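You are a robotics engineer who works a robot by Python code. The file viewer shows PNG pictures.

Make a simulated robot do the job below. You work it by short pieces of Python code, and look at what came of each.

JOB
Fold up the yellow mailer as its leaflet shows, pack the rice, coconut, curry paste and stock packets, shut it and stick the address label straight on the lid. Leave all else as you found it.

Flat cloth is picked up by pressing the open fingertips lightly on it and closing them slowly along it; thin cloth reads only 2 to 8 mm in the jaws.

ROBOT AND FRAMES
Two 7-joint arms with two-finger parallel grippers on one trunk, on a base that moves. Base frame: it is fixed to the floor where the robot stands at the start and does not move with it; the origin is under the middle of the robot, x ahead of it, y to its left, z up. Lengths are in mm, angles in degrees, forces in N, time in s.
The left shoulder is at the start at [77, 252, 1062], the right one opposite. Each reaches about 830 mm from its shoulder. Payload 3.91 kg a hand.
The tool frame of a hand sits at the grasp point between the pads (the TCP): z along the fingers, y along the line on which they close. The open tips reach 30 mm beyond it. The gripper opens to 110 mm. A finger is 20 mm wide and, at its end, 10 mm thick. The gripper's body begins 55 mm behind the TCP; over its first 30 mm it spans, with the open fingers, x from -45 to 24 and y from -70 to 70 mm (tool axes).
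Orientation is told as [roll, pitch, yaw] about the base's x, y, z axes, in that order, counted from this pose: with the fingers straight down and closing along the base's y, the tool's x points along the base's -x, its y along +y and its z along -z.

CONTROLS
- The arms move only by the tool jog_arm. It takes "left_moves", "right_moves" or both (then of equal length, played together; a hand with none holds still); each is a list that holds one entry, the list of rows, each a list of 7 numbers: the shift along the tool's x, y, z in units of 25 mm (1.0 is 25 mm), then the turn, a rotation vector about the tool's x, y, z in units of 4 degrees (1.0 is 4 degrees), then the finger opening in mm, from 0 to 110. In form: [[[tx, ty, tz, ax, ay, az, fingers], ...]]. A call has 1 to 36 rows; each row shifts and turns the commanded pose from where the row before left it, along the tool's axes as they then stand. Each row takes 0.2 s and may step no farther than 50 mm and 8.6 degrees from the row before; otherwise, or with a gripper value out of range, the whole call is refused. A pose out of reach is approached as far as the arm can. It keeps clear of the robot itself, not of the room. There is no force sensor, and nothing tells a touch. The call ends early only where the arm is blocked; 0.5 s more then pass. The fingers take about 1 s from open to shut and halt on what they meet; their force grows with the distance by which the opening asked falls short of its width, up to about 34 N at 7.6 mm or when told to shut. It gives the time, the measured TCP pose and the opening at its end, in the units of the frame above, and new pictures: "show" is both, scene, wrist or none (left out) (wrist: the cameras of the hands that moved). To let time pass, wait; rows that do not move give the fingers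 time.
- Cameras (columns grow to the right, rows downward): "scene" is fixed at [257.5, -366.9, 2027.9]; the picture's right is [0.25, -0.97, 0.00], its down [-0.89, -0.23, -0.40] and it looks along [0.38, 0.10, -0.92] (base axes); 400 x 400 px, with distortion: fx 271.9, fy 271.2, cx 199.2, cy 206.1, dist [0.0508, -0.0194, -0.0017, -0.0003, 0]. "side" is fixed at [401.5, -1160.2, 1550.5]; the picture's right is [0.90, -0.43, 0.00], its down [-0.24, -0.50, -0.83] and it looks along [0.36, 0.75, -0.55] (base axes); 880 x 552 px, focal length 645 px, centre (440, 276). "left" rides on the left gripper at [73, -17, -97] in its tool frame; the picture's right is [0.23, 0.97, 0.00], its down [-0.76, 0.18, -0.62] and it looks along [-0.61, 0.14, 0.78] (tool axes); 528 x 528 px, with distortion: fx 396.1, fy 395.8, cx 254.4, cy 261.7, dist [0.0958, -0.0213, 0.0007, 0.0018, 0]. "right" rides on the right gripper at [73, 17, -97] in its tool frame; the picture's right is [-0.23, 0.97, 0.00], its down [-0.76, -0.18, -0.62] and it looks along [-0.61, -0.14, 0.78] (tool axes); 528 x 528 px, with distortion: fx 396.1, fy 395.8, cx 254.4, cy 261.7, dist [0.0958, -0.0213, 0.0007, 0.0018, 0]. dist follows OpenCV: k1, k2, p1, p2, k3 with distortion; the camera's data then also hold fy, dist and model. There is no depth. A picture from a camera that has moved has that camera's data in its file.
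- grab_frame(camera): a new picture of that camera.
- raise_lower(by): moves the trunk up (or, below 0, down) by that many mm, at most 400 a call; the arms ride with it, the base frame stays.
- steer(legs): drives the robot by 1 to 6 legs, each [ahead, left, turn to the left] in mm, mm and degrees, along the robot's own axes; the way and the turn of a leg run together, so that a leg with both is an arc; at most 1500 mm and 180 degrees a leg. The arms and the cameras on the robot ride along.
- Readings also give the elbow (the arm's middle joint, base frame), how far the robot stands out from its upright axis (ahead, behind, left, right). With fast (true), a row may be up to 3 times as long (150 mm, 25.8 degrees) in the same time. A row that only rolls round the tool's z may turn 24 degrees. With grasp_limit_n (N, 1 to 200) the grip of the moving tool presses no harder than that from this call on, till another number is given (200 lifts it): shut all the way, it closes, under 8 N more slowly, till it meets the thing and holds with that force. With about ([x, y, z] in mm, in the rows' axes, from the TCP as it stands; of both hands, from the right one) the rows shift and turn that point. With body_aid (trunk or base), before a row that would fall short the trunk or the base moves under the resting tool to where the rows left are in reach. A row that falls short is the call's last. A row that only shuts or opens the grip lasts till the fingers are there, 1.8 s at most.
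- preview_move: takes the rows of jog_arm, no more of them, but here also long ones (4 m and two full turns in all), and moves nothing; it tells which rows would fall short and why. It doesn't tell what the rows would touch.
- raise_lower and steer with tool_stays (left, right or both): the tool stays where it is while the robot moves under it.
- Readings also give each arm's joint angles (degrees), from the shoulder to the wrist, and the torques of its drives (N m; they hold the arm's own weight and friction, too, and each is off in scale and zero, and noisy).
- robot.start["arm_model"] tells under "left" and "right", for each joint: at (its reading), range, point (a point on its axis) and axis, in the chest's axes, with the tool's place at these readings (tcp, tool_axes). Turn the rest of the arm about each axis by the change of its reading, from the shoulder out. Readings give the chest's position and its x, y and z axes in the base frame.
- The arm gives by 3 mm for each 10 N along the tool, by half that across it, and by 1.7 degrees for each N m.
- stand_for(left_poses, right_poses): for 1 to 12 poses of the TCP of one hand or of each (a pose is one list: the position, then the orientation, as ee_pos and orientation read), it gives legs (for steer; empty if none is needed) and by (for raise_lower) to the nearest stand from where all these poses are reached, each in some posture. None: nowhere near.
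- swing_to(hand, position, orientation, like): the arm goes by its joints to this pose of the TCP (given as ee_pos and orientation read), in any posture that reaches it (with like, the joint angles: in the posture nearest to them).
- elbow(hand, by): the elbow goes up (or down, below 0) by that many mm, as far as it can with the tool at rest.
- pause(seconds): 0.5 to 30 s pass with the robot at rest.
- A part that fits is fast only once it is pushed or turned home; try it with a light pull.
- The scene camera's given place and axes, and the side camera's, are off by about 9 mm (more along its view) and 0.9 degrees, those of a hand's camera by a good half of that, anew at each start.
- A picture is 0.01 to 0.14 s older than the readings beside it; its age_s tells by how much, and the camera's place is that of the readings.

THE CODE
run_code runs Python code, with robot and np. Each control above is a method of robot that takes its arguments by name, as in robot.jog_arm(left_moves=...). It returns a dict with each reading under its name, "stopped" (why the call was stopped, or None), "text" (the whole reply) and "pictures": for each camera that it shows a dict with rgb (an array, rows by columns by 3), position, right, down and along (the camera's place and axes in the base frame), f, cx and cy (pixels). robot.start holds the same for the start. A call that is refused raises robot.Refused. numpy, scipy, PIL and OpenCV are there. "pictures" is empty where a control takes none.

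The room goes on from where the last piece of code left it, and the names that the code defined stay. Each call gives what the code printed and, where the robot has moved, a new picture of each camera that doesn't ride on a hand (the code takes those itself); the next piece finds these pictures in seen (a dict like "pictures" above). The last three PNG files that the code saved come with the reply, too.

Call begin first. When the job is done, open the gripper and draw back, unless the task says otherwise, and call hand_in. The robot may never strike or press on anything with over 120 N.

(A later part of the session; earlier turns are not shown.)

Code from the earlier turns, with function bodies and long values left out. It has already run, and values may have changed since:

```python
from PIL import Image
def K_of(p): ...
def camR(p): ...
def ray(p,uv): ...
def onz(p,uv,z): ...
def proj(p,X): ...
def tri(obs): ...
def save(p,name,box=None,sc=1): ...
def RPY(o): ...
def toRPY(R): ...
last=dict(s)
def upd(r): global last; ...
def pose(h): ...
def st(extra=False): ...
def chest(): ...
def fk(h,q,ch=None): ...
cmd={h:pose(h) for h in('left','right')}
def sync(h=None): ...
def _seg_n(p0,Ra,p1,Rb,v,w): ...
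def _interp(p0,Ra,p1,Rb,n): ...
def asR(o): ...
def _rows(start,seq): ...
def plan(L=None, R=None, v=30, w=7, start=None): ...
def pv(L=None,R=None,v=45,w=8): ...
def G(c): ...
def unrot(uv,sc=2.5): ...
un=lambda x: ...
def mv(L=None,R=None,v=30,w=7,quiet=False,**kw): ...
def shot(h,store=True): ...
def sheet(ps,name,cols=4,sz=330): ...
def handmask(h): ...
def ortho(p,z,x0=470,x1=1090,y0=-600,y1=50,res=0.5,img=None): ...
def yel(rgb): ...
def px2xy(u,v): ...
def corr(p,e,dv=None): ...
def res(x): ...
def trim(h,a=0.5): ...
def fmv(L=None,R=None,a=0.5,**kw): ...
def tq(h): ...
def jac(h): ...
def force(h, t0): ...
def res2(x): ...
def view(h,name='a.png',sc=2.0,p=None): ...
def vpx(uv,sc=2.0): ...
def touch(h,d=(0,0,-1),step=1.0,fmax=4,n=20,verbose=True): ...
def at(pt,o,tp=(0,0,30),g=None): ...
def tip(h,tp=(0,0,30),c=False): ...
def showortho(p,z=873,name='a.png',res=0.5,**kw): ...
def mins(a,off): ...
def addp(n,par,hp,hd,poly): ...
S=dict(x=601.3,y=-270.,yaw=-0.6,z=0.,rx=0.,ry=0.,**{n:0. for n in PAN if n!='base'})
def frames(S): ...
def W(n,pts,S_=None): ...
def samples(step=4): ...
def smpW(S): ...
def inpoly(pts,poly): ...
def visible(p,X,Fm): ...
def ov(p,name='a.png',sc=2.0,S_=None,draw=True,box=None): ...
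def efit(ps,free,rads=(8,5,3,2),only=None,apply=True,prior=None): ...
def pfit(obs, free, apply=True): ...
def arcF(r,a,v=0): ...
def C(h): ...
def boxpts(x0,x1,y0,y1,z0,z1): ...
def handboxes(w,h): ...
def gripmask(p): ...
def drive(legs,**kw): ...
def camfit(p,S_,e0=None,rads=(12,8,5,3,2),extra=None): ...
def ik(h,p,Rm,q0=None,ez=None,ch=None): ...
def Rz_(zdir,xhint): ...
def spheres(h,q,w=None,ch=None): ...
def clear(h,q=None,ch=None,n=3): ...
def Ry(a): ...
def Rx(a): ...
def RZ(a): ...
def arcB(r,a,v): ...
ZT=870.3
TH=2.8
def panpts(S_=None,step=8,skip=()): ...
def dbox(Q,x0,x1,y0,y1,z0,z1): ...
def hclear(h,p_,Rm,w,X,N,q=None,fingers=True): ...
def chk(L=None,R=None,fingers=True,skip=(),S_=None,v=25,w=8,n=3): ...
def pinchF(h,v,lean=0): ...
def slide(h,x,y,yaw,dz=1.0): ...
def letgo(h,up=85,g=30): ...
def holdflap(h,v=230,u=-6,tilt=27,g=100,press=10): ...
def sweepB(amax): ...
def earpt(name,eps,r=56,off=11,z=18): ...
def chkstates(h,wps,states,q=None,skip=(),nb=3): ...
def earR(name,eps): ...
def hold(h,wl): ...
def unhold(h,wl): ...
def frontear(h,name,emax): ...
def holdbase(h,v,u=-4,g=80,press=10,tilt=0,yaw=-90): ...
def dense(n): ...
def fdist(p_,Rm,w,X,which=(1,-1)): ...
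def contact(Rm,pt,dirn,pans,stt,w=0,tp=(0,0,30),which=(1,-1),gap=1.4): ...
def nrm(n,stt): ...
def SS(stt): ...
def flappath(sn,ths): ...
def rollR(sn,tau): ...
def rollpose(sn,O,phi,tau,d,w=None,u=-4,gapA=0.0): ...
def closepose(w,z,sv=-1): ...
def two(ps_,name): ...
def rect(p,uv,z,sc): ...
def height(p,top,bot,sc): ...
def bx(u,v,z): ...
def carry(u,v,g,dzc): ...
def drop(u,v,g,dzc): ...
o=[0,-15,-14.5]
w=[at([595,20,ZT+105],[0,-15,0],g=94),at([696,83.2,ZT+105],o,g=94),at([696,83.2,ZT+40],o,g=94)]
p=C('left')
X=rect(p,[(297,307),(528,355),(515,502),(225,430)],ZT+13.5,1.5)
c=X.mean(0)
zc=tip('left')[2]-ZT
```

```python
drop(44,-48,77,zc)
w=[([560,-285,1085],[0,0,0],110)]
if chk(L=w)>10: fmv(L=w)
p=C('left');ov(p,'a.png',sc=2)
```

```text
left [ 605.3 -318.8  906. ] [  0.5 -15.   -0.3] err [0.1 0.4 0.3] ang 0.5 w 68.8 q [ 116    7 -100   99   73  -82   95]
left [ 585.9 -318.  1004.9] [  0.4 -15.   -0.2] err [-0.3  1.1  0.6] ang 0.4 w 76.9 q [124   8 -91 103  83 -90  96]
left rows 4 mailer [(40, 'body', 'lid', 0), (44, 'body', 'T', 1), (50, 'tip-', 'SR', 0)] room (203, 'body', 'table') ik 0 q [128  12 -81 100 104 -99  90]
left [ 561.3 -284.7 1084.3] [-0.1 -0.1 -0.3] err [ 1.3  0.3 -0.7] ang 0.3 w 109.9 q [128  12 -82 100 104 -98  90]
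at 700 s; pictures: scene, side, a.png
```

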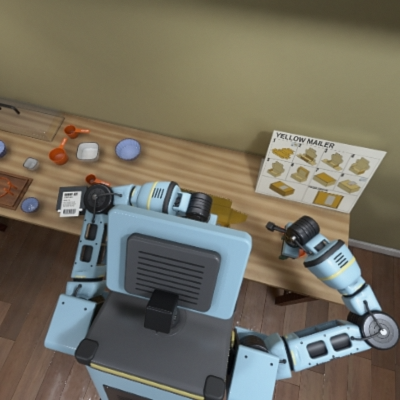

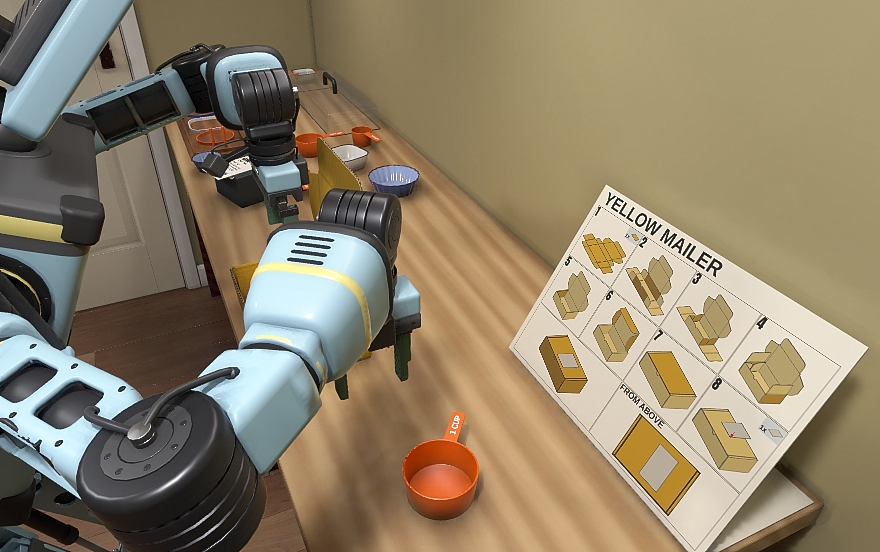

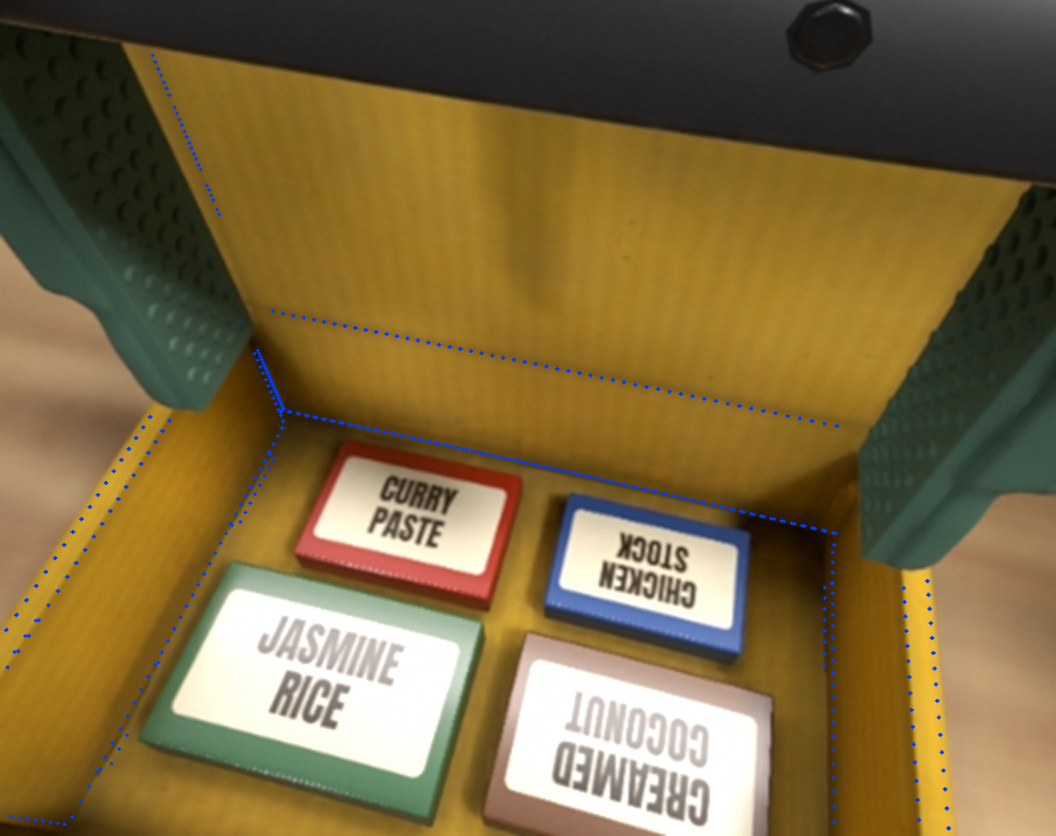

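```python
def pinchpose(pan,uv,zdir,xs,stt,g=0):
    # TCP at flat point uv of the panel, fingers along zdir (flat coords), tool x in the panel plane on side xs
    S2=dict(S);S2.update(stt);Rp,tp=frames(S2)[pan]
    z=np.array([zdir[0],zdir[1],0.]);z/=np.linalg.norm(z);x=xs*np.cross([0,0,1.],z);y=np.cross(z,x)
    return (Rp@np.array([uv[0],uv[1],0.])+tp,Rp@np.c_[x,y,z],g)
def evalpath(h,wps,states,q0,ch,skip,w=3):
    q=np.array(q0,float);out=[];Q=[];em=0
    for wp,stt in zip(wps,states):
        S2=dict(S);S2.update(stt);q,e=ik(h,wp[0],wp[1],q,ch=ch);em=max(em,e);Q.append(q)
        X,N=panpts(S2);c=hclear(h,wp[0],wp[1],w,X[N!=skip],N[N!=skip],None)
        c2=[a for a in hclear(h,wp[0],wp[1],w,X[N==skip],N[N==skip],None,fingers=False)]
        out.append(min(c[0],c2[0])+(clear(h,q,ch=ch,n=1)[0],))
    Q=np.array(Q);b=min(out,key=lambda a:a[0]);r_=min(a[3] for a in out)
    return (round(float(b[0])),b[1],str(b[2]),[a[0] for a in out].index(b[0])),r_,round(em),Q
c0,C0=chest()
for dx in(-60,-130):
    ch=(c0+[dx,0,0],C0)
    for be in(30,45,60):
      for xs in(1,-1):
        zd=[-np.cos(np.radians(be)),-np.sin(np.radians(be))]
        sts=[{'T':t} for t in np.linspace(0,100,11)]
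        wps=[pinchpose('T',[362,88],zd,xs,s_) for s_ in sts]
        r=evalpath('left',wps,sts,[120,60,-95,90,90,-70,-20 if (wps[0][1][1,0]>0) else 150],ch,'T')
        print(dx,be,xs,r[:3],'x',wps[0][1][:,0]);print('   ',r[3][0].round(),r[3][5].round(),r[3][-1].round())
```

```text
-60 30 1 ((22, 'tip+', 'lid', 10), (113, 'fore0.6', 'table'), 0) x [ 0.  -0.9  0.5]
    [128.  28. -80.  74. 117. -87. 141.] [125.  47. -81. 122.  66. -58. 161.] [ 86.  49. -73. 134. -21. -49. 171.]
-60 30 -1 ((22, 'tip-', 'lid', 10), (123, 'fore0.6', 'table'), 0) x [-0.   0.9 -0.5]
    [128.  28. -79.  74. 117. -87. -39.] [124.  47. -80. 122.  66. -58. -20.] [ 93.  50. -81. 134. -23. -51.  -3.]
-60 45 1 ((25, 'tip+', 'lid', 10), (105, 'fore0.6', 'table'), 0) x [ 0.  -0.7  0.7]
    [122.  34. -74.  79. 123. -77. 138.] [116.  52. -75. 119.  78. -44. 144.] [ 74.  51. -56. 129.  -1. -24. 151.]
-60 45 -1 ((25, 'tip-', 'lid', 10), (104, 'fore0.6', 'table'), 0) x [-0.   0.7 -0.7]
    [121.  34. -73.  79. 122. -78. -41.] [115.  52. -74. 119.  78. -44. -37.] [ 73.  51. -56. 129.  -0. -23. -30.]
-60 60 1 ((29, 'tip+', 'lid', 10), (119, 'fore0.6', 'rice'), 0) x [ 0.  -0.5  0.9]
    [114.  38. -68.  82. 129. -68. 133.] [105.  52. -66. 114. 101. -36. 117.] [ 85.  56. -66. 121.  61.  -3.  97.]
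-60 60 -1 ((29, 'cam', 'DL', 10), (119, 'fore0.6', 'rice'), 0) x [-0.   0.5 -0.9]
    [113.  37. -66.  82. 128. -69. -46.] [103.  52. -64. 114. 100. -37. -63.] [ 85.  56. -66. 121.  62.  -3. -84.]
-130 30 1 ((22, 'tip+', 'lid', 10), (134, 'fore0.8', 'table'), 0) x [ 0.  -0.9  0.5]
    [128.  16. -78.  46. 114. -93. 127.] [122.  42. -80. 107.  70. -54. 149.] [ 87.  45. -70. 120. -19. -39. 170.]
-130 30 -1 ((22, 'tip-', 'lid', 10), (134, 'fore0.8', 'table'), 0) x [-0.   0.9 -0.5]
    [128.  16. -78.  46. 114. -93. -53.] [121.  42. -79. 107.  69. -55. -31.] [ 86.  45. -69. 120. -18. -39. -10.]
-130 45 1 ((25, 'tip+', 'lid', 10), (101, 'fore0.6', 'table'), 0) x [ 0.  -0.7  0.7]
    [122.  22. -72.  52. 121. -85. 126.] [113.  45. -73. 103.  85. -44. 129.] [ 76.  44. -53. 114.  17. -16. 132.]
-130 45 -1 ((25, 'tip-', 'lid', 10), (101, 'fore0.6', 'table'), 0) x [-0.   0.7 -0.7]
    [122.  22. -72.  52. 120. -86. -54.] [113.  45. -72. 103.  85. -44. -51.] [ 76.  44. -53. 114.  17. -16. -49.]
-130 60 1 ((29, 'tip+', 'lid', 10), (102, 'fore0.6', 'table'), 0) x [ 0.  -0.5  0.9]
    [115.  26. -66.  57. 128. -78. 123.] [103.  43. -62.  97. 106. -43. 104.] [ 75.  42. -46. 106. 105. -20.  44.]
-130 60 -1 ((29, 'cam', 'DL', 10), (101, 'fore0.6', 'table'), 0) x [-0.   0.5 -0.9]
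    [115.  26. -65.  57. 127. -78. -57.] [102.  43. -61.  97. 106. -43. -76.] [  74.   42.  -45.  106.  104.  -20. -135.]
at 700 s; pictures: none, as the robot has not moved
```

```python
def dpath(h,a,p_,be,xs,T=58,th=44,ph=92,n1=7,n2=5):
    sg=1 if h=='left' else -1;pan='DL' if sg>0 else 'DR'
    sts=[{'T':T,'DL':f,'DR':f,'lid':0} for f in np.linspace(0,ph,n1)]+[{'T':T,'DL':ph,'DR':ph,'lid':t} for t in np.linspace(0,th,n2)[1:]]
    zd=[-np.sin(np.radians(be)),-sg*np.cos(np.radians(be))]
    return [pinchpose(pan,[152.3+a,sg*(112+p_)],zd,xs*sg,s_) for s_ in sts],sts,pan
for dx in(-110,):
    ch=(c0+[dx,0,0],C0)
    for a,p_,be in((118,56,30),(112,58,40),(108,58,45),(102,58,55),(115,60,50)):
      for xs in(1,-1):
        wps,sts,pan=dpath('left',a,p_,be,xs)
        r=evalpath('left',wps,sts,[110,50,-85,80,100,-70,-20 if (wps[0][1][2,0]<0) else 150],ch,pan)
        print(dx,a,p_,be,xs,r[:3],'x',wps[0][1][:,0]);print('   ',r[3][0].round(),r[3][3].round(),r[3][6].round(),r[3][-1].round())
```

```text
-110 118 56 30 1 ((0, 'body', 'F', 10), (56, 'wrist', 'table'), 167) x [ 0.  -0.5  0.9]
    [103.  39. -63.  68. 127. -77. 115.] [ 160.   41. -146.  111.  126.   -0.  171.] [ 144.   39. -146.  127.  163.   60.  140.] [ 38.  21. -47. 126. 116.  58.  68.]
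-110 118 56 30 -1 ((13, 'body', 'F', 10), (-1, 'cam', 'table'), 0) x [-0.   0.5 -0.9]
    [102.  39. -62.  68. 126. -77. -64.] [ 97.  54. -64. 114.  70. -46.  18.] [ 98.  31. -67. 122.  23. -98.  73.] [ 83.  35. -96. 126. -49. -96.  94.]
-110 112 58 40 1 ((7, 'body', 'F', 10), (67, 'body', 'table'), 194) x [ 0.  -0.6  0.8]
    [108.  38. -68.  69. 122. -79. 119.] [ 161.   38. -146.  108.  130.  -11.  171.] [ 145.   39. -146.  122.  163.   44.  147.] [ 45.  24. -52. 129. 132.  70.  63.]
-110 112 58 40 -1 ((14, 'body', 'T', 8), (69, 'wrist', 'table'), 0) x [-0.   0.6 -0.8]
    [107.  38. -67.  69. 121. -79. -61.] [106.  52. -72. 111.  76. -54.  17.] [109.  33. -75. 118.  40. -95.  78.] [  95.   34. -104.  129.  -32. -101.   99.]
-110 108 58 45 1 ((7, 'body', 'F', 10), (68, 'body', 'table'), 202) x [ 0.  -0.7  0.7]
    [110.  38. -71.  69. 119. -80. 120.] [ 162.   35. -146.  106.  132.  -16.  171.] [ 154.   27. -146.  100.  163.   -1.  171.] [ 39.  17. -43. 130. 137.  66.  51.]
-110 108 58 45 -1 ((12, 'body', 'T', 8), (75, 'wrist', 'table'), 0) x [-0.   0.7 -0.7]
    [109.  37. -70.  69. 118. -80. -59.] [110.  51. -75. 109.  79. -58.  16.] [113.  33. -78. 115.  48. -93.  79.] [  99.   34. -106.  130.  -23. -102.  101.]
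-110 102 58 55 1 ((10, 'body', 'F', 10), (53, 'body', 'table'), 201) x [ 0.  -0.8  0.6]
    [114.  36. -76.  69. 113. -83. 124.] [ 162.   30. -146.  102.  135.  -26.  171.] [ 154.   26. -146.   91.  162.  -20.  171.] [ 46.  19. -45. 132. 150.  79.  49.]
-110 102 58 55 -1 ((4, 'body', 'T', 8), (89, 'wrist', 'table'), 0) x [-0.   0.8 -0.6]
    [114.  36. -75.  69. 113. -83. -56.] [116.  47. -80. 104.  85. -66.  15.] [120.  32. -84. 110.  62. -89.  78.] [ 106.   34. -107.  132.   -7. -100.  105.]
-110 115 60 50 1 ((18, 'body', 'F', 10), (66, 'body', 'table'), 203) x [ 0.  -0.8  0.6]
    [113.  37. -73.  68. 116. -82. 123.] [ 163.   33. -146.  105.  134.  -22.  171.] [ 156.   27. -146.   95.  163.  -12.  171.] [ 36.  12. -39. 133. 143.  69.  41.]
-110 115 60 50 -1 ((4, 'body', 'T', 8), (88, 'wrist', 'table'), 0) x [-0.   0.8 -0.6]
    [112.  36. -72.  68. 116. -83. -57.] [114.  49. -77. 107.  83. -63.  15.] [118.  33. -82. 113.  57. -91.  79.] [ 105.   33. -108.  133.  -14. -103.  104.]
at 700 s; pictures: none, as the robot has not moved
```

```python
drive([[-110,0,0]])
be=30;zd=[-np.cos(np.radians(be)),-np.sin(np.radians(be))]
def tuckpose(t,back=0,g=0):
    p_,Rm,_=pinchpose('T',[366,86],zd,-1,{'T':t});return (p_-Rm[:,2]*back,Rm,g)
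w=[([500,-150,1150],[0,0,-45],50),([560,-130,1225],tuckpose(0)[1],50),tuckpose(0,65,50)]
chk(L=w+[tuckpose(0,0,50)]);pv(L=w)
```

```text
None [35.5, -273.0, -0.3]
left rows 22 mailer [(25, 'fing+', 'T', 21), (25, 'fing-', 'T', 21), (25, 'tip+', 'T', 20)] room (253, 'upper', 'rice') ik 0 q [121  18 -63  56 102 -98 -46]
every row is in reach
at 702 s; pictures: scene, side
```

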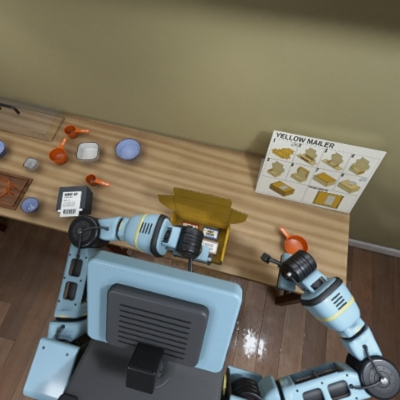

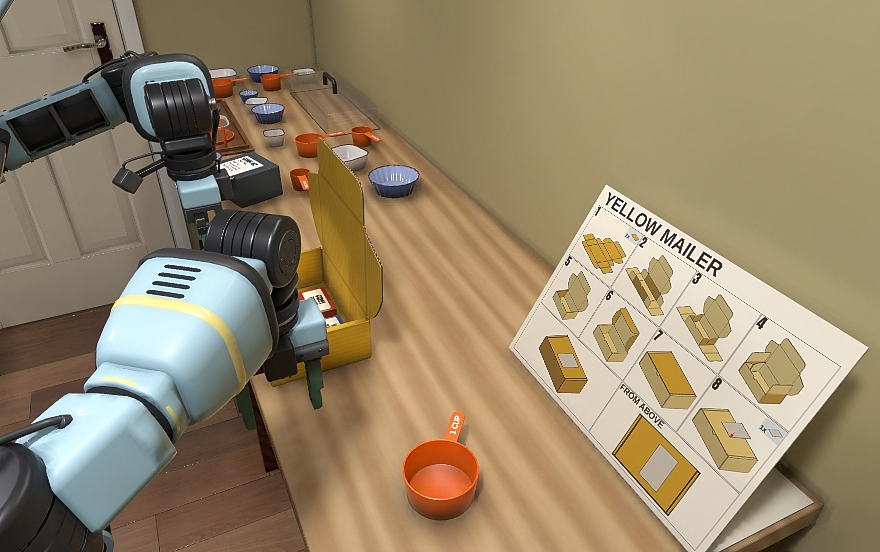

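```python
fmv(L=w,v=25)
p=C('left');ps=C('side')
efit([p,ps],['x','y','yaw','lid','T','DL','DR'],rads=(6,4,3,2),apply=False)
ov(p,'a.png',sc=1.8)
Image.fromarray(np.hstack([robot.start['pictures']['scene']['rgb'],seen['scene']['rgb']])).save('b.png')
ov(ps,'c.png',sc=3,box=(200,120,420,400))
```

```text
left [ 656.5 -151.9 1213.8] [ -2.  -30.2 -89.5] err [-1.5  1.1 -0.8] ang 0.3 w 49.8 q [ 131   18  -70   46  110 -102  -51]
{'x': 569.5, 'y': -271.3, 'yaw': -0.5, 'lid': -0.5, 'T': -1.9, 'DL': 2.3, 'DR': -3.0} n 1098 med 0.52
at 706 s; pictures: scene, side, a.png, b.png, c.png
```

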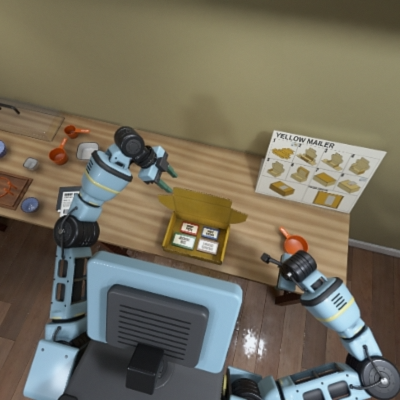

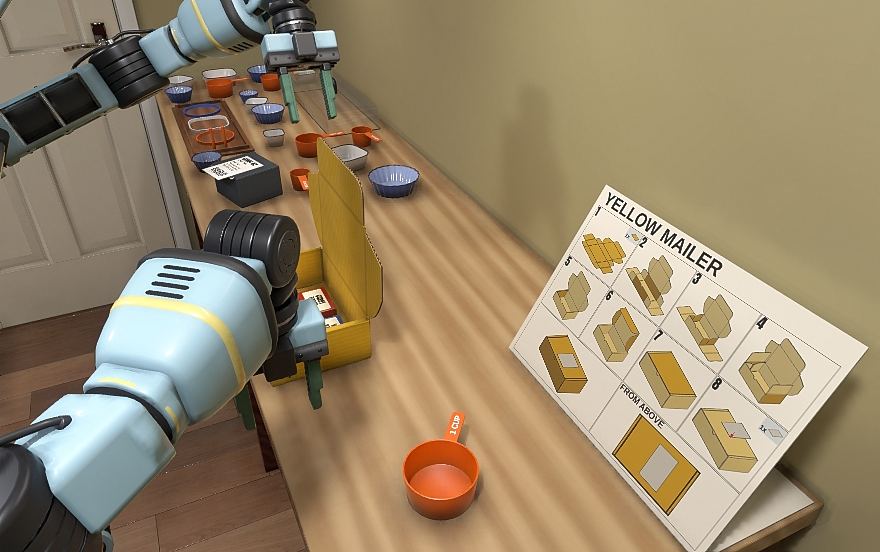

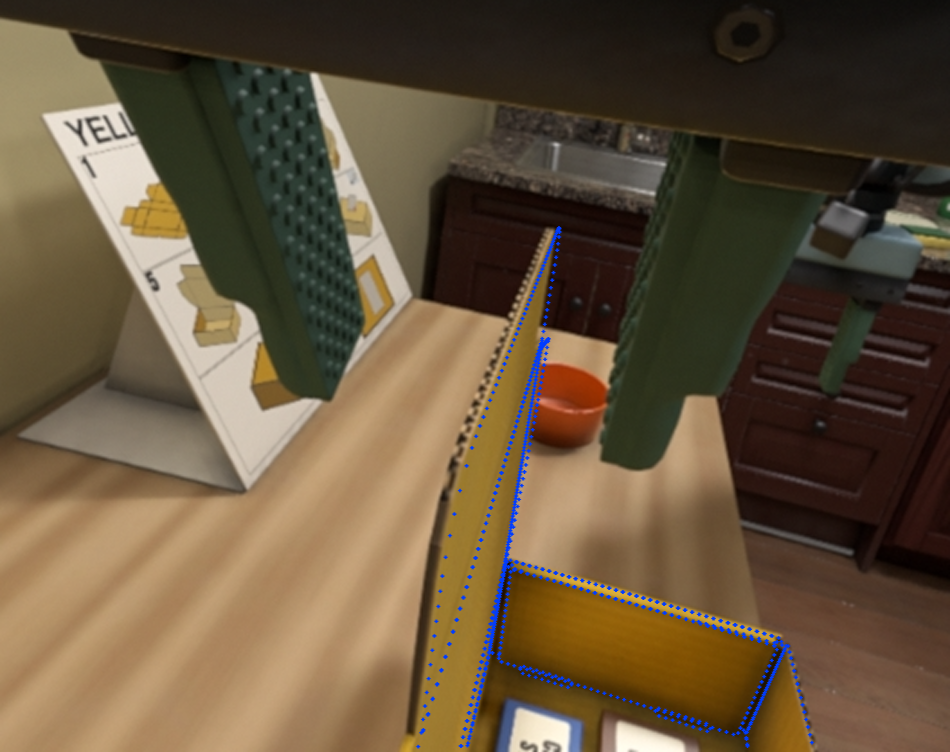

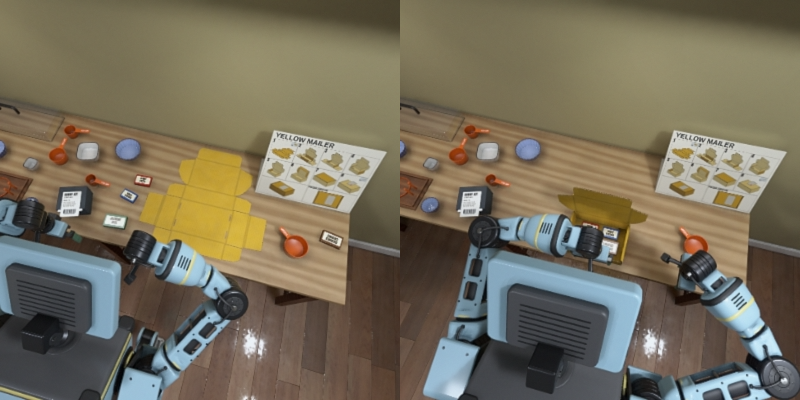

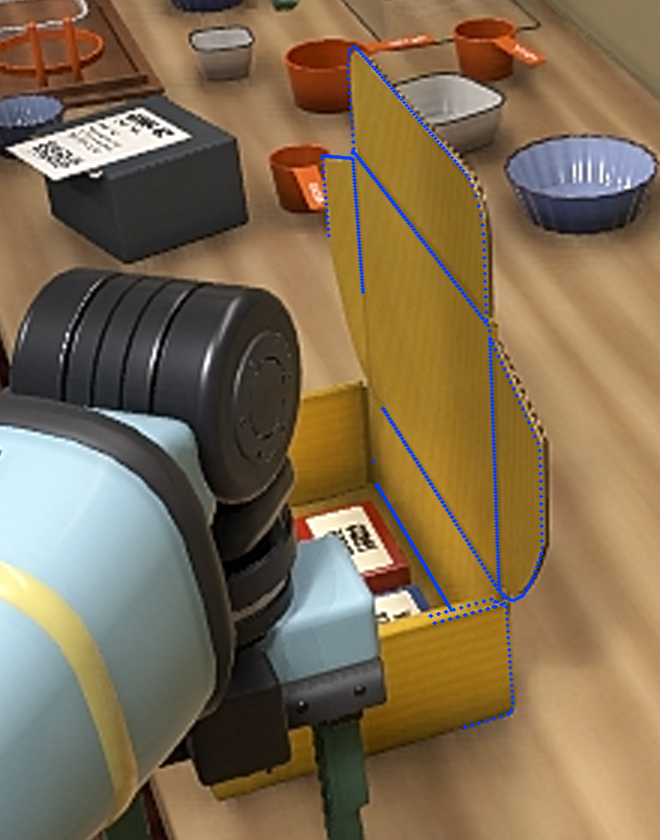

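```python
S.update(x=569.4,y=-271.2,yaw=-0.4,lid=-0.7,T=-1.0)
chk(R=[([487,-331,1000],[0,0,-90.4],30)])
pinchF('right',-60)
fmv(L=tuckpose(-1,0,40),v=12)
mv(L=(None,None,0));upd(robot.pause(seconds=0.6));print(last['left_gripper_width'])
wt=[tuckpose(t) for t in np.linspace(-1,100,18)[1:]]
pv(L=wt)
p=C('left');ov(p,'a.png',sc=1.5)
```

```text
right rows 11 mailer [(28, 'tip-', 'F', 10), (29, 'tip+', 'F', 10), (33, 'tip+', 'SR', 8)] room (185, 'body', 'table') ik 0 q [125  23 -94 104 -82  88  -9]
right [ 487.1 -331.   999.8] [ -0.1  -0.1 -90.3] err [-0.4 -0.4 -0.2] ang 0.2 w 29.8 q [125  23 -94 104 -82  88  -9]
right [ 488.3 -330.2  922.5] [ -0.1   0.  -90.3] err [0.8 0.4 0.5] ang 0.1 w 29.8 q [118  22 -98 105 -90  83  -8]
grip 2.4
left [ 657.8 -184.4 1158.3] [ -2.6 -30.2 -89.2] err [0.5 1.4 0. ] ang 0.4 w 39.6 q [125  18 -70  54 108 -96 -47]
left [ 658.  -184.3 1158.3] [ -2.5 -30.2 -89.1] err [0.4 0.8 0. ] ang 0.3 w 2.4 q [125  18 -70  54 108 -96 -47]
2.1
every row is in reach
at 715 s; pictures: scene, side, a.png
```

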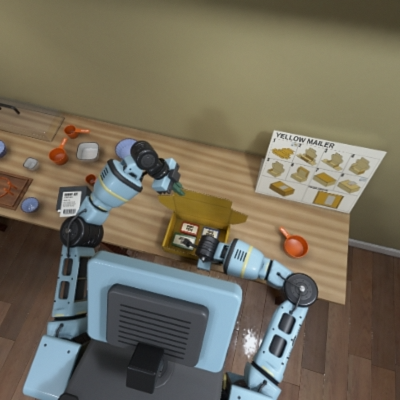

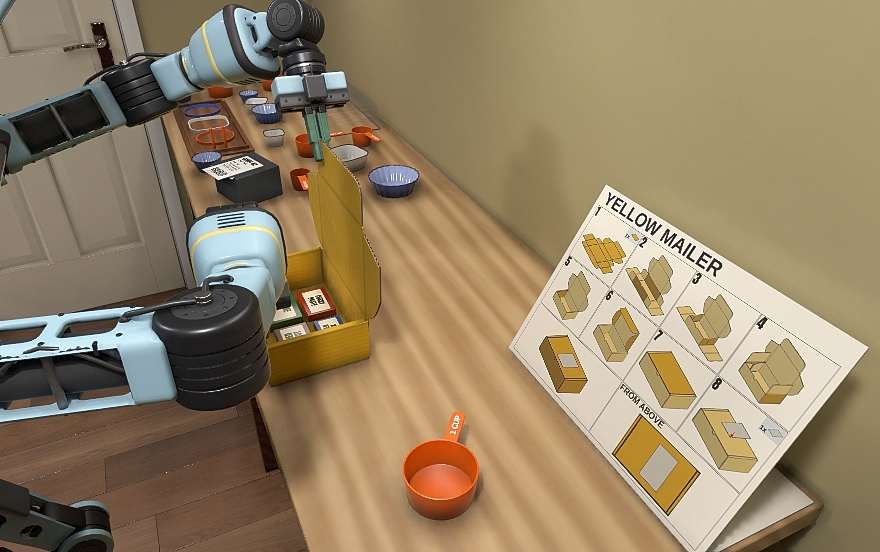

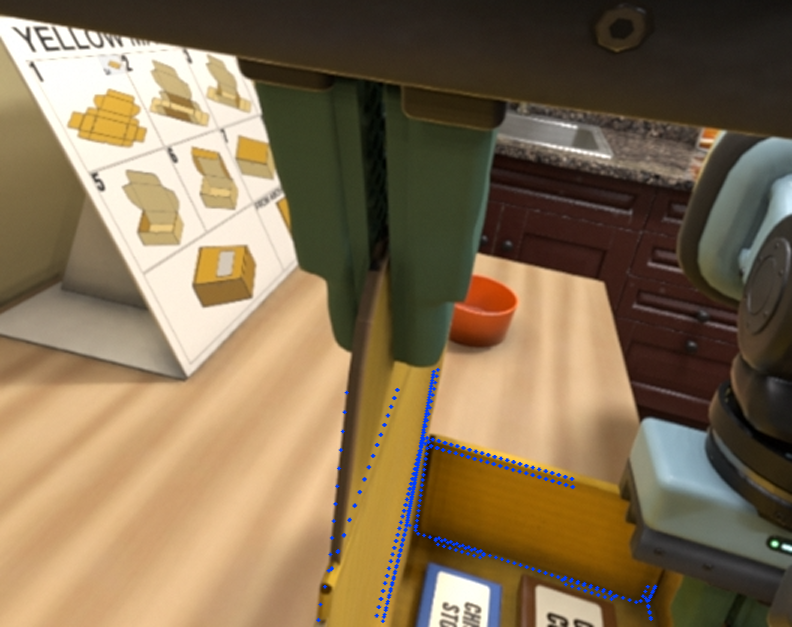

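```python
mv(L=wt[:8],v=12,w=4)
ps=C('side');S['T']=46;ov(ps,'a.png',sc=3,box=(200,80,420,400))
mv(L=wt[8:],v=12,w=4)
S['T']=98
p=C('left');ps=C('side');ov(p,'b.png',sc=1.5);ov(ps,'c.png',sc=3,box=(200,80,420,400))
```

```text
left [ 611.9 -184.9 1142.5] [  48.6  -20.8 -112.7] err [-1.1  0.6  1.4] ang 0.5 w 2.2 q [119  41 -72 109  72 -62 -31]
left [ 595.4 -184.8 1091.8] [  96.9    4.2 -120.3] err [-0.9  0.6  1.1] ang 0.4 w 2.1 q [ 88  47 -72 125 -18 -43  -9]
at 723 s; pictures: scene, side, a.png, b.png, c.png
```

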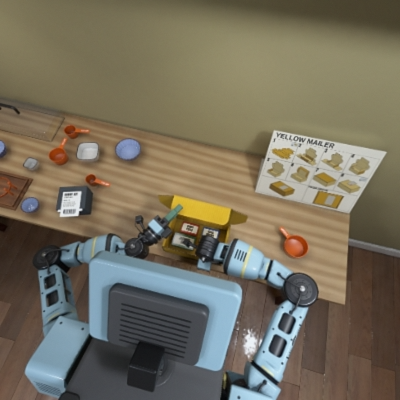

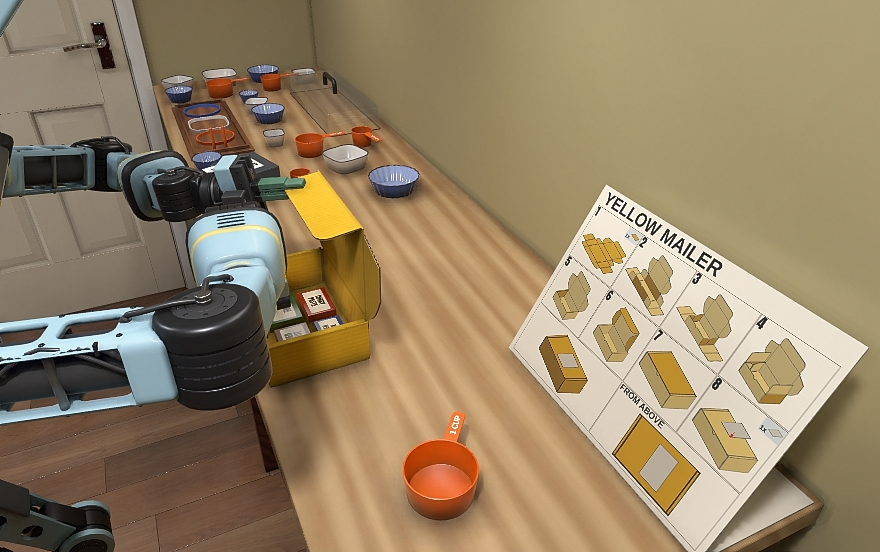

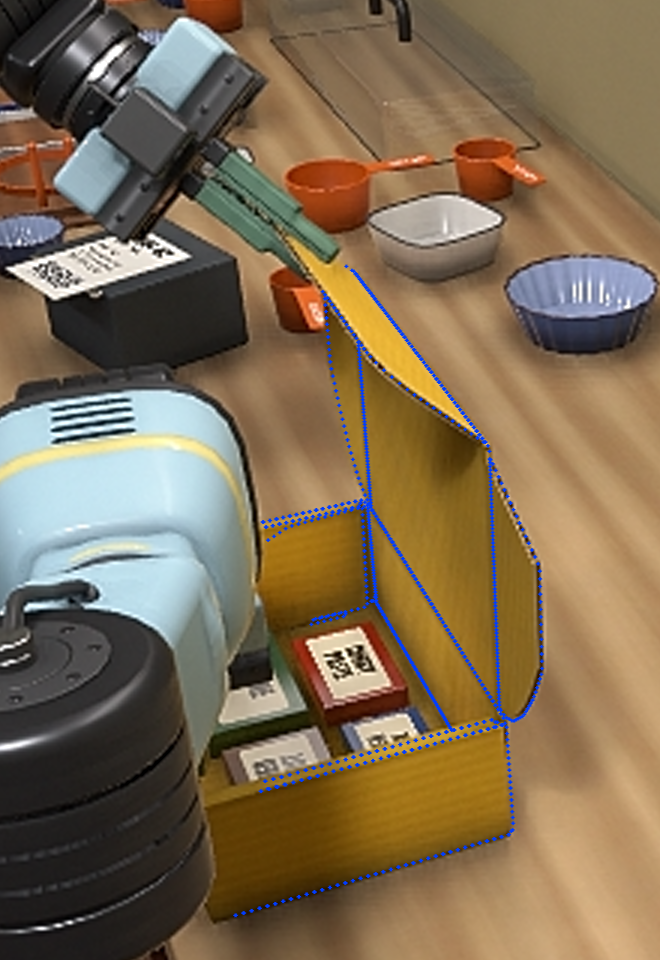

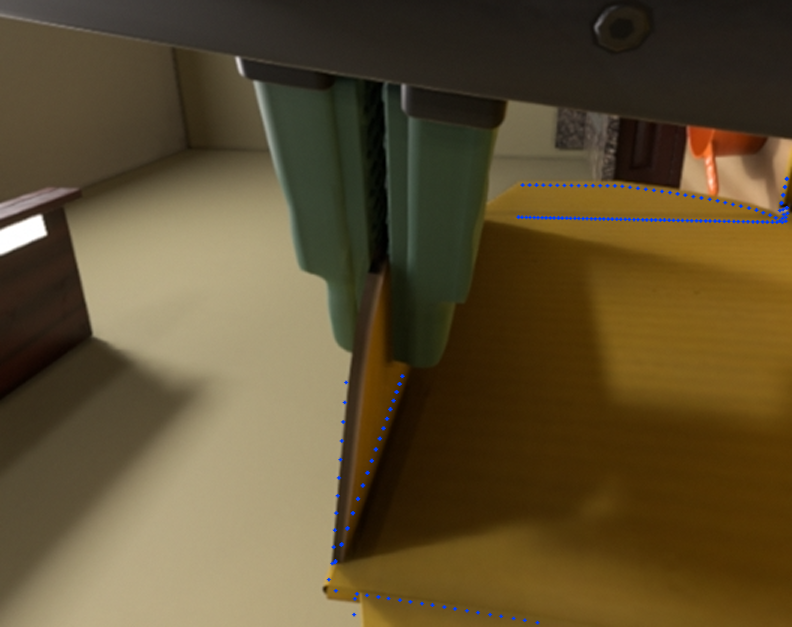

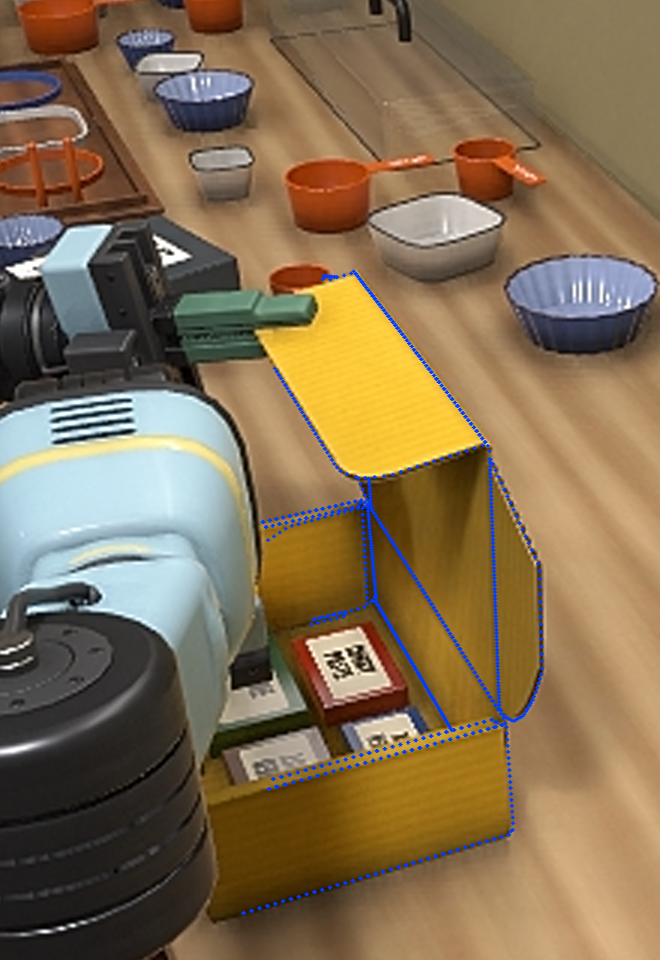

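```python
mv(L=[tuckpose(t) for t in np.linspace(100,60,8)[1:]],v=12,w=5)
mv(L=(None,None,30),quiet=True);upd(robot.pause(seconds=0.5))
fmv(L=tuckpose(60,65,30),v=15)
S['T']=60
letgo('right',g=24)
p=C('left');ps=C('side')
efit([p,ps],['x','y','yaw','lid','T','DL','DR'],rads=(8,6,4,3,2))
ov(p,'b.png',sc=1.5);ov(ps,'c.png',sc=3,box=(200,80,420,400))
```

```text
left [ 603.9 -184.7 1129.5] [  62.2  -14.9 -116.8] err [-0.5  0.7 -0.7] ang 0.4 w 2.1 q [115  45 -75 119  52 -55 -24]
left [ 554.1 -151.9 1159.7] [  61.8  -15.2 -116.7] err [-2.6  0.7  0. ] ang 0.2 w 30.0 q [118  53 -72 128  59 -59 -23]
right [ 487.2 -331.3 1008. ] [  0.2   0.  -90.4] err [-0.3 -0.7  1. ] ang 0.3 w 23.3 q [126  23 -92 104 -81  90  -8]
{'x': 566.4, 'y': -272.5, 'yaw': -0.6, 'lid': -1.6, 'T': 60.5, 'DL': 0.7, 'DR': -1.9} n 1257 med 0.50
at 732 s; pictures: scene, side, b.png, c.png
```

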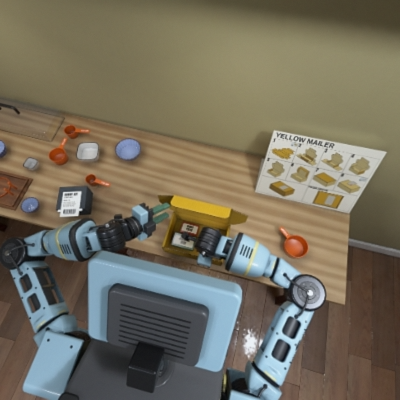

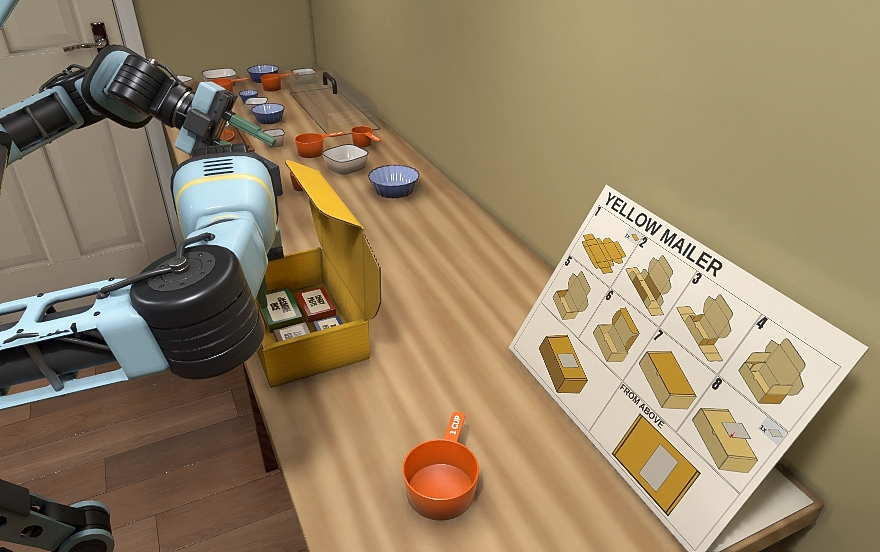

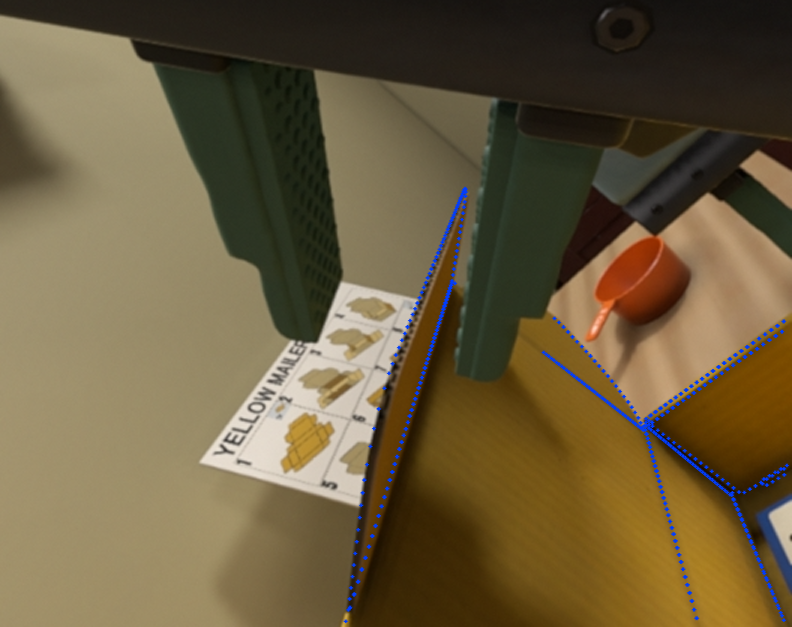

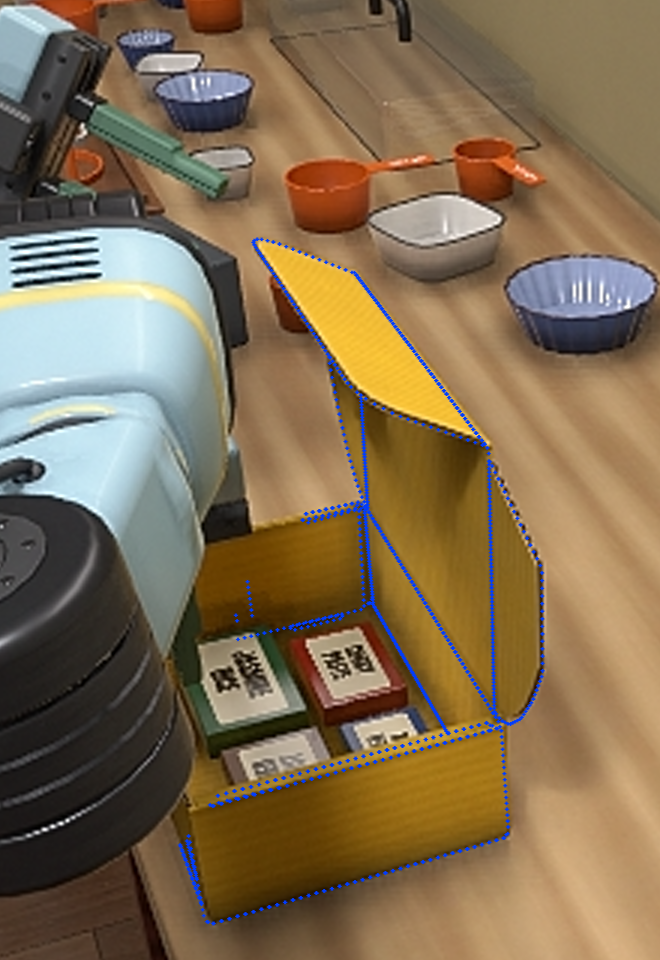

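```python
w=[([470,-450,1060],None,40),([420,-720,1130],[0,-20,-30],40)]
chk(R=w);fmv(R=w)
for like in ([120,50,-90,100,90,-80,-20],):
    q,e=ik('right',np.array([430,-700,1130.]),RPY([0,-35,50]),like);print(q.round(),e)
    q0=np.array(last['right_joint angles'])
    for t in np.linspace(0,1,9): 
        qq=q0+(q-q0)*t;print(fk('right',qq)[0],clear('right',qq,n=1))
```

```text
right rows 18 mailer [(45, 'body', 'T', 1), (45, 'tip-', 'F', 0), (46, 'tip+', 'F', 0)] room (201, 'body', 'table') ik 0 q [ 140   85  -81  124  -89  108 -114]
right [ 419.1 -719.1 1130.3] [  0.2 -19.8 -30.4] err [-0.9  0.9  0.3] ang 0.4 w 39.6 q [ 133   86  -76  125  -90  108 -113]
[132.  95. -80. 115. 116. -83. -25.] 0.0013360662016081218
[ 418.9 -720.2 1130.7] [(305, 'body', 'cup')]
[ 422.4 -618.8 1145.6] [(301, 'body', 'cup')]
[ 420.7 -550.5 1221.1] [(323, 'body', 'cup')]
[ 439.9 -549.5 1317.4] [(393, 'fore1.0', 'cup')]
[ 484.8 -609.4 1376. ] [(386, 'body', 'cup')]
[ 533.4 -688.3 1360. ] [(356, 'body', 'cup')]
[ 551.7 -737.4 1279.6] [(318, 'body', 'cup')]
[ 516.3 -734.8 1184.7] [(292, 'body', 'cup')]
[ 430. -700. 1130.] [(295, 'body', 'cup')]
at 735 s; pictures: scene, side
```

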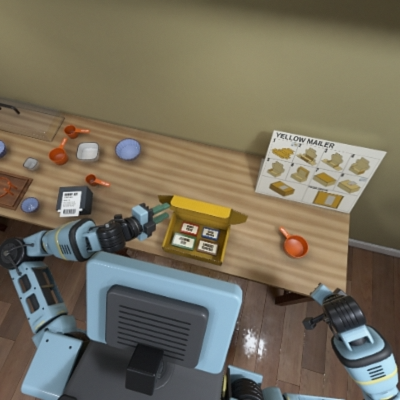

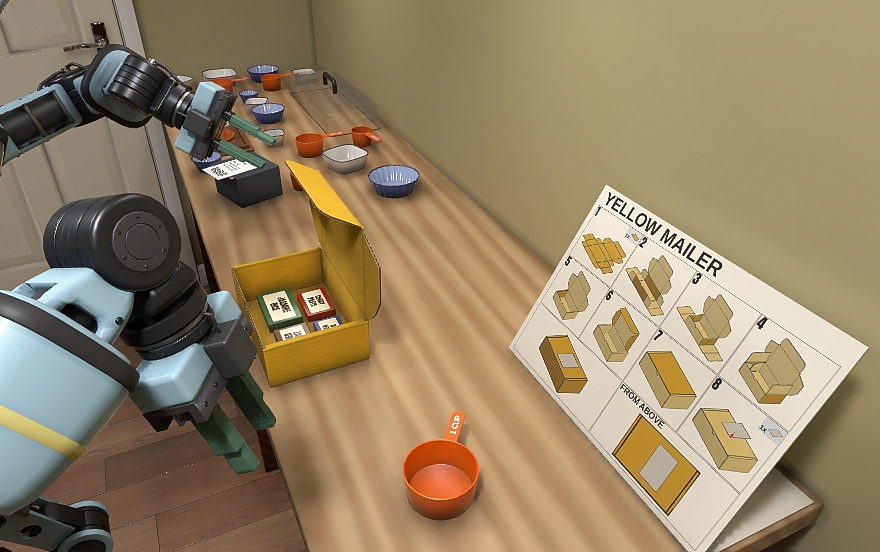

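```python
try:
    r=upd(robot.swing_to(hand='right',position=[430,-700,1160],orientation=[0,-45,50],like=[float(a) for a in q]));sync('right');print(r['stopped'],last['right_joint angles'],pose('right')[0])
except robot.Refused as e: print(e)
```

```text
None [121.4, 98.0, -66.2, 114.2, 123.9, -77.0, -28.4] [ 429.3 -699.4 1160.2]
at 742 s; pictures: scene, side
```

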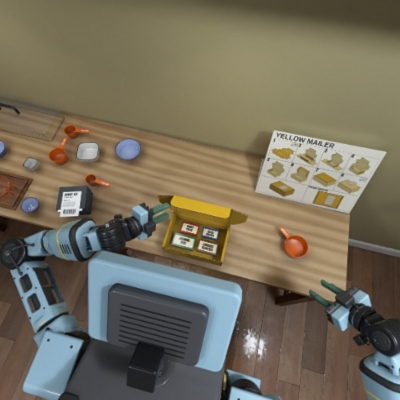

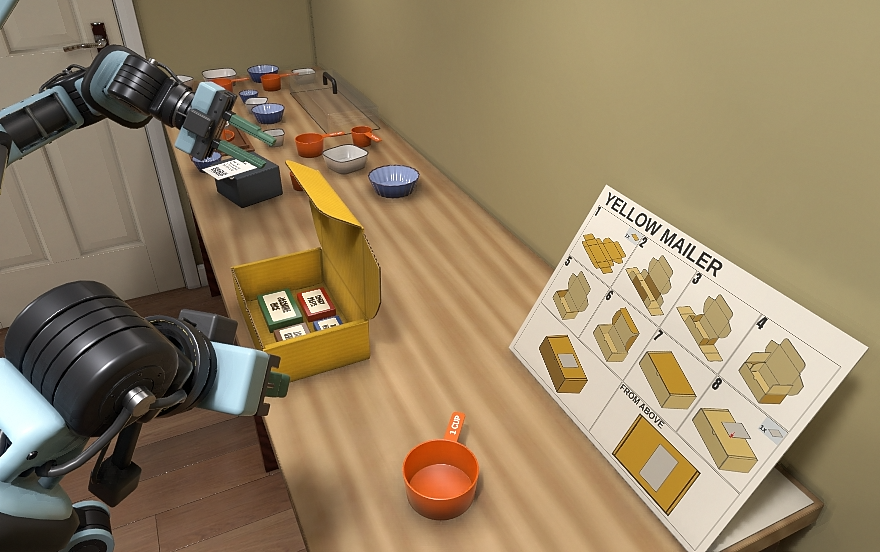

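```python
DA,DP,DB=110,59,39
def dpose(h,f,th=None,back=0,g=0):
    sg=1 if h=='left' else -1;pan='DL' if sg>0 else 'DR'
    zd=[-np.sin(np.radians(DB)),-sg*np.cos(np.radians(DB))]
    p_,Rm,_=pinchpose(pan,[152.3+DA,sg*(112+DP)],zd,-sg,{pan:f,'lid':S['lid'] if th is None else th})
    return (p_-Rm[:,2]*back,Rm,g)
wl=[([540,-60,1170],None,44),([600,-20,1130],dpose('left',0)[1],44),dpose('left',0,back=60,g=44)]
wr=[([520,-620,1160],None,44),([600,-530,1130],dpose('right',0)[1],44),dpose('right',0,back=60,g=44)]
a=chk(L=wl+[dpose('left',0,g=44)],R=wr+[dpose('right',0,g=44)]);pv(L=wl,R=wr)
if a>12:
    fmv(L=wl,R=wr,v=25)
    pl,pr,ps=C('left'),C('right'),C('side')
    efit([pl,pr],['x','y','yaw','B','F','lid','T','DL','DR'],rads=(6,4,3,2))
    ov(pl,'a.png',sc=1.8);ov(pr,'b.png',sc=1.8)
```

```text
left rows 21 mailer [(21, 'fing-', 'DL', 19), (21, 'tip-', 'DL', 18), (22, 'fing2-', 'DL', 20)] room (151, 'cam', 'stock') ik 0 q [110  38 -71  66 125 -79 -62]
right rows 21 mailer [(20, 'fing-', 'DR', 19), (20, 'tip-', 'DR', 19), (21, 'fing2-', 'DR', 20)] room (119, 'cam', 'handle') ik 0 q [109  38 -71  69 124 -77 -60]
every row is in reach
left [ 655.5  -55.9 1093.5] [ -3.5 -50.9 -87.8] err [ 0.  -0.1  1.2] ang 0.3 w 44.4 q [114  40 -71  62 128 -86 -65]
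right [ 650.7 -489.7 1091. ] [  4.  -51.   86.3] err [-0.2  1.3 -1.3] ang 0.1 w 43.4 q [113  40 -70  64 127 -84 -62]
{'x': 565.3, 'y': -275.1, 'yaw': -0.9, 'B': 90.0, 'F': 89.8, 'lid': -2.1, 'T': 60.5, 'DL': -1.6, 'DR': -6.8} n 1215 med 0.59
at 746 s; pictures: scene, side, a.png, b.png
```

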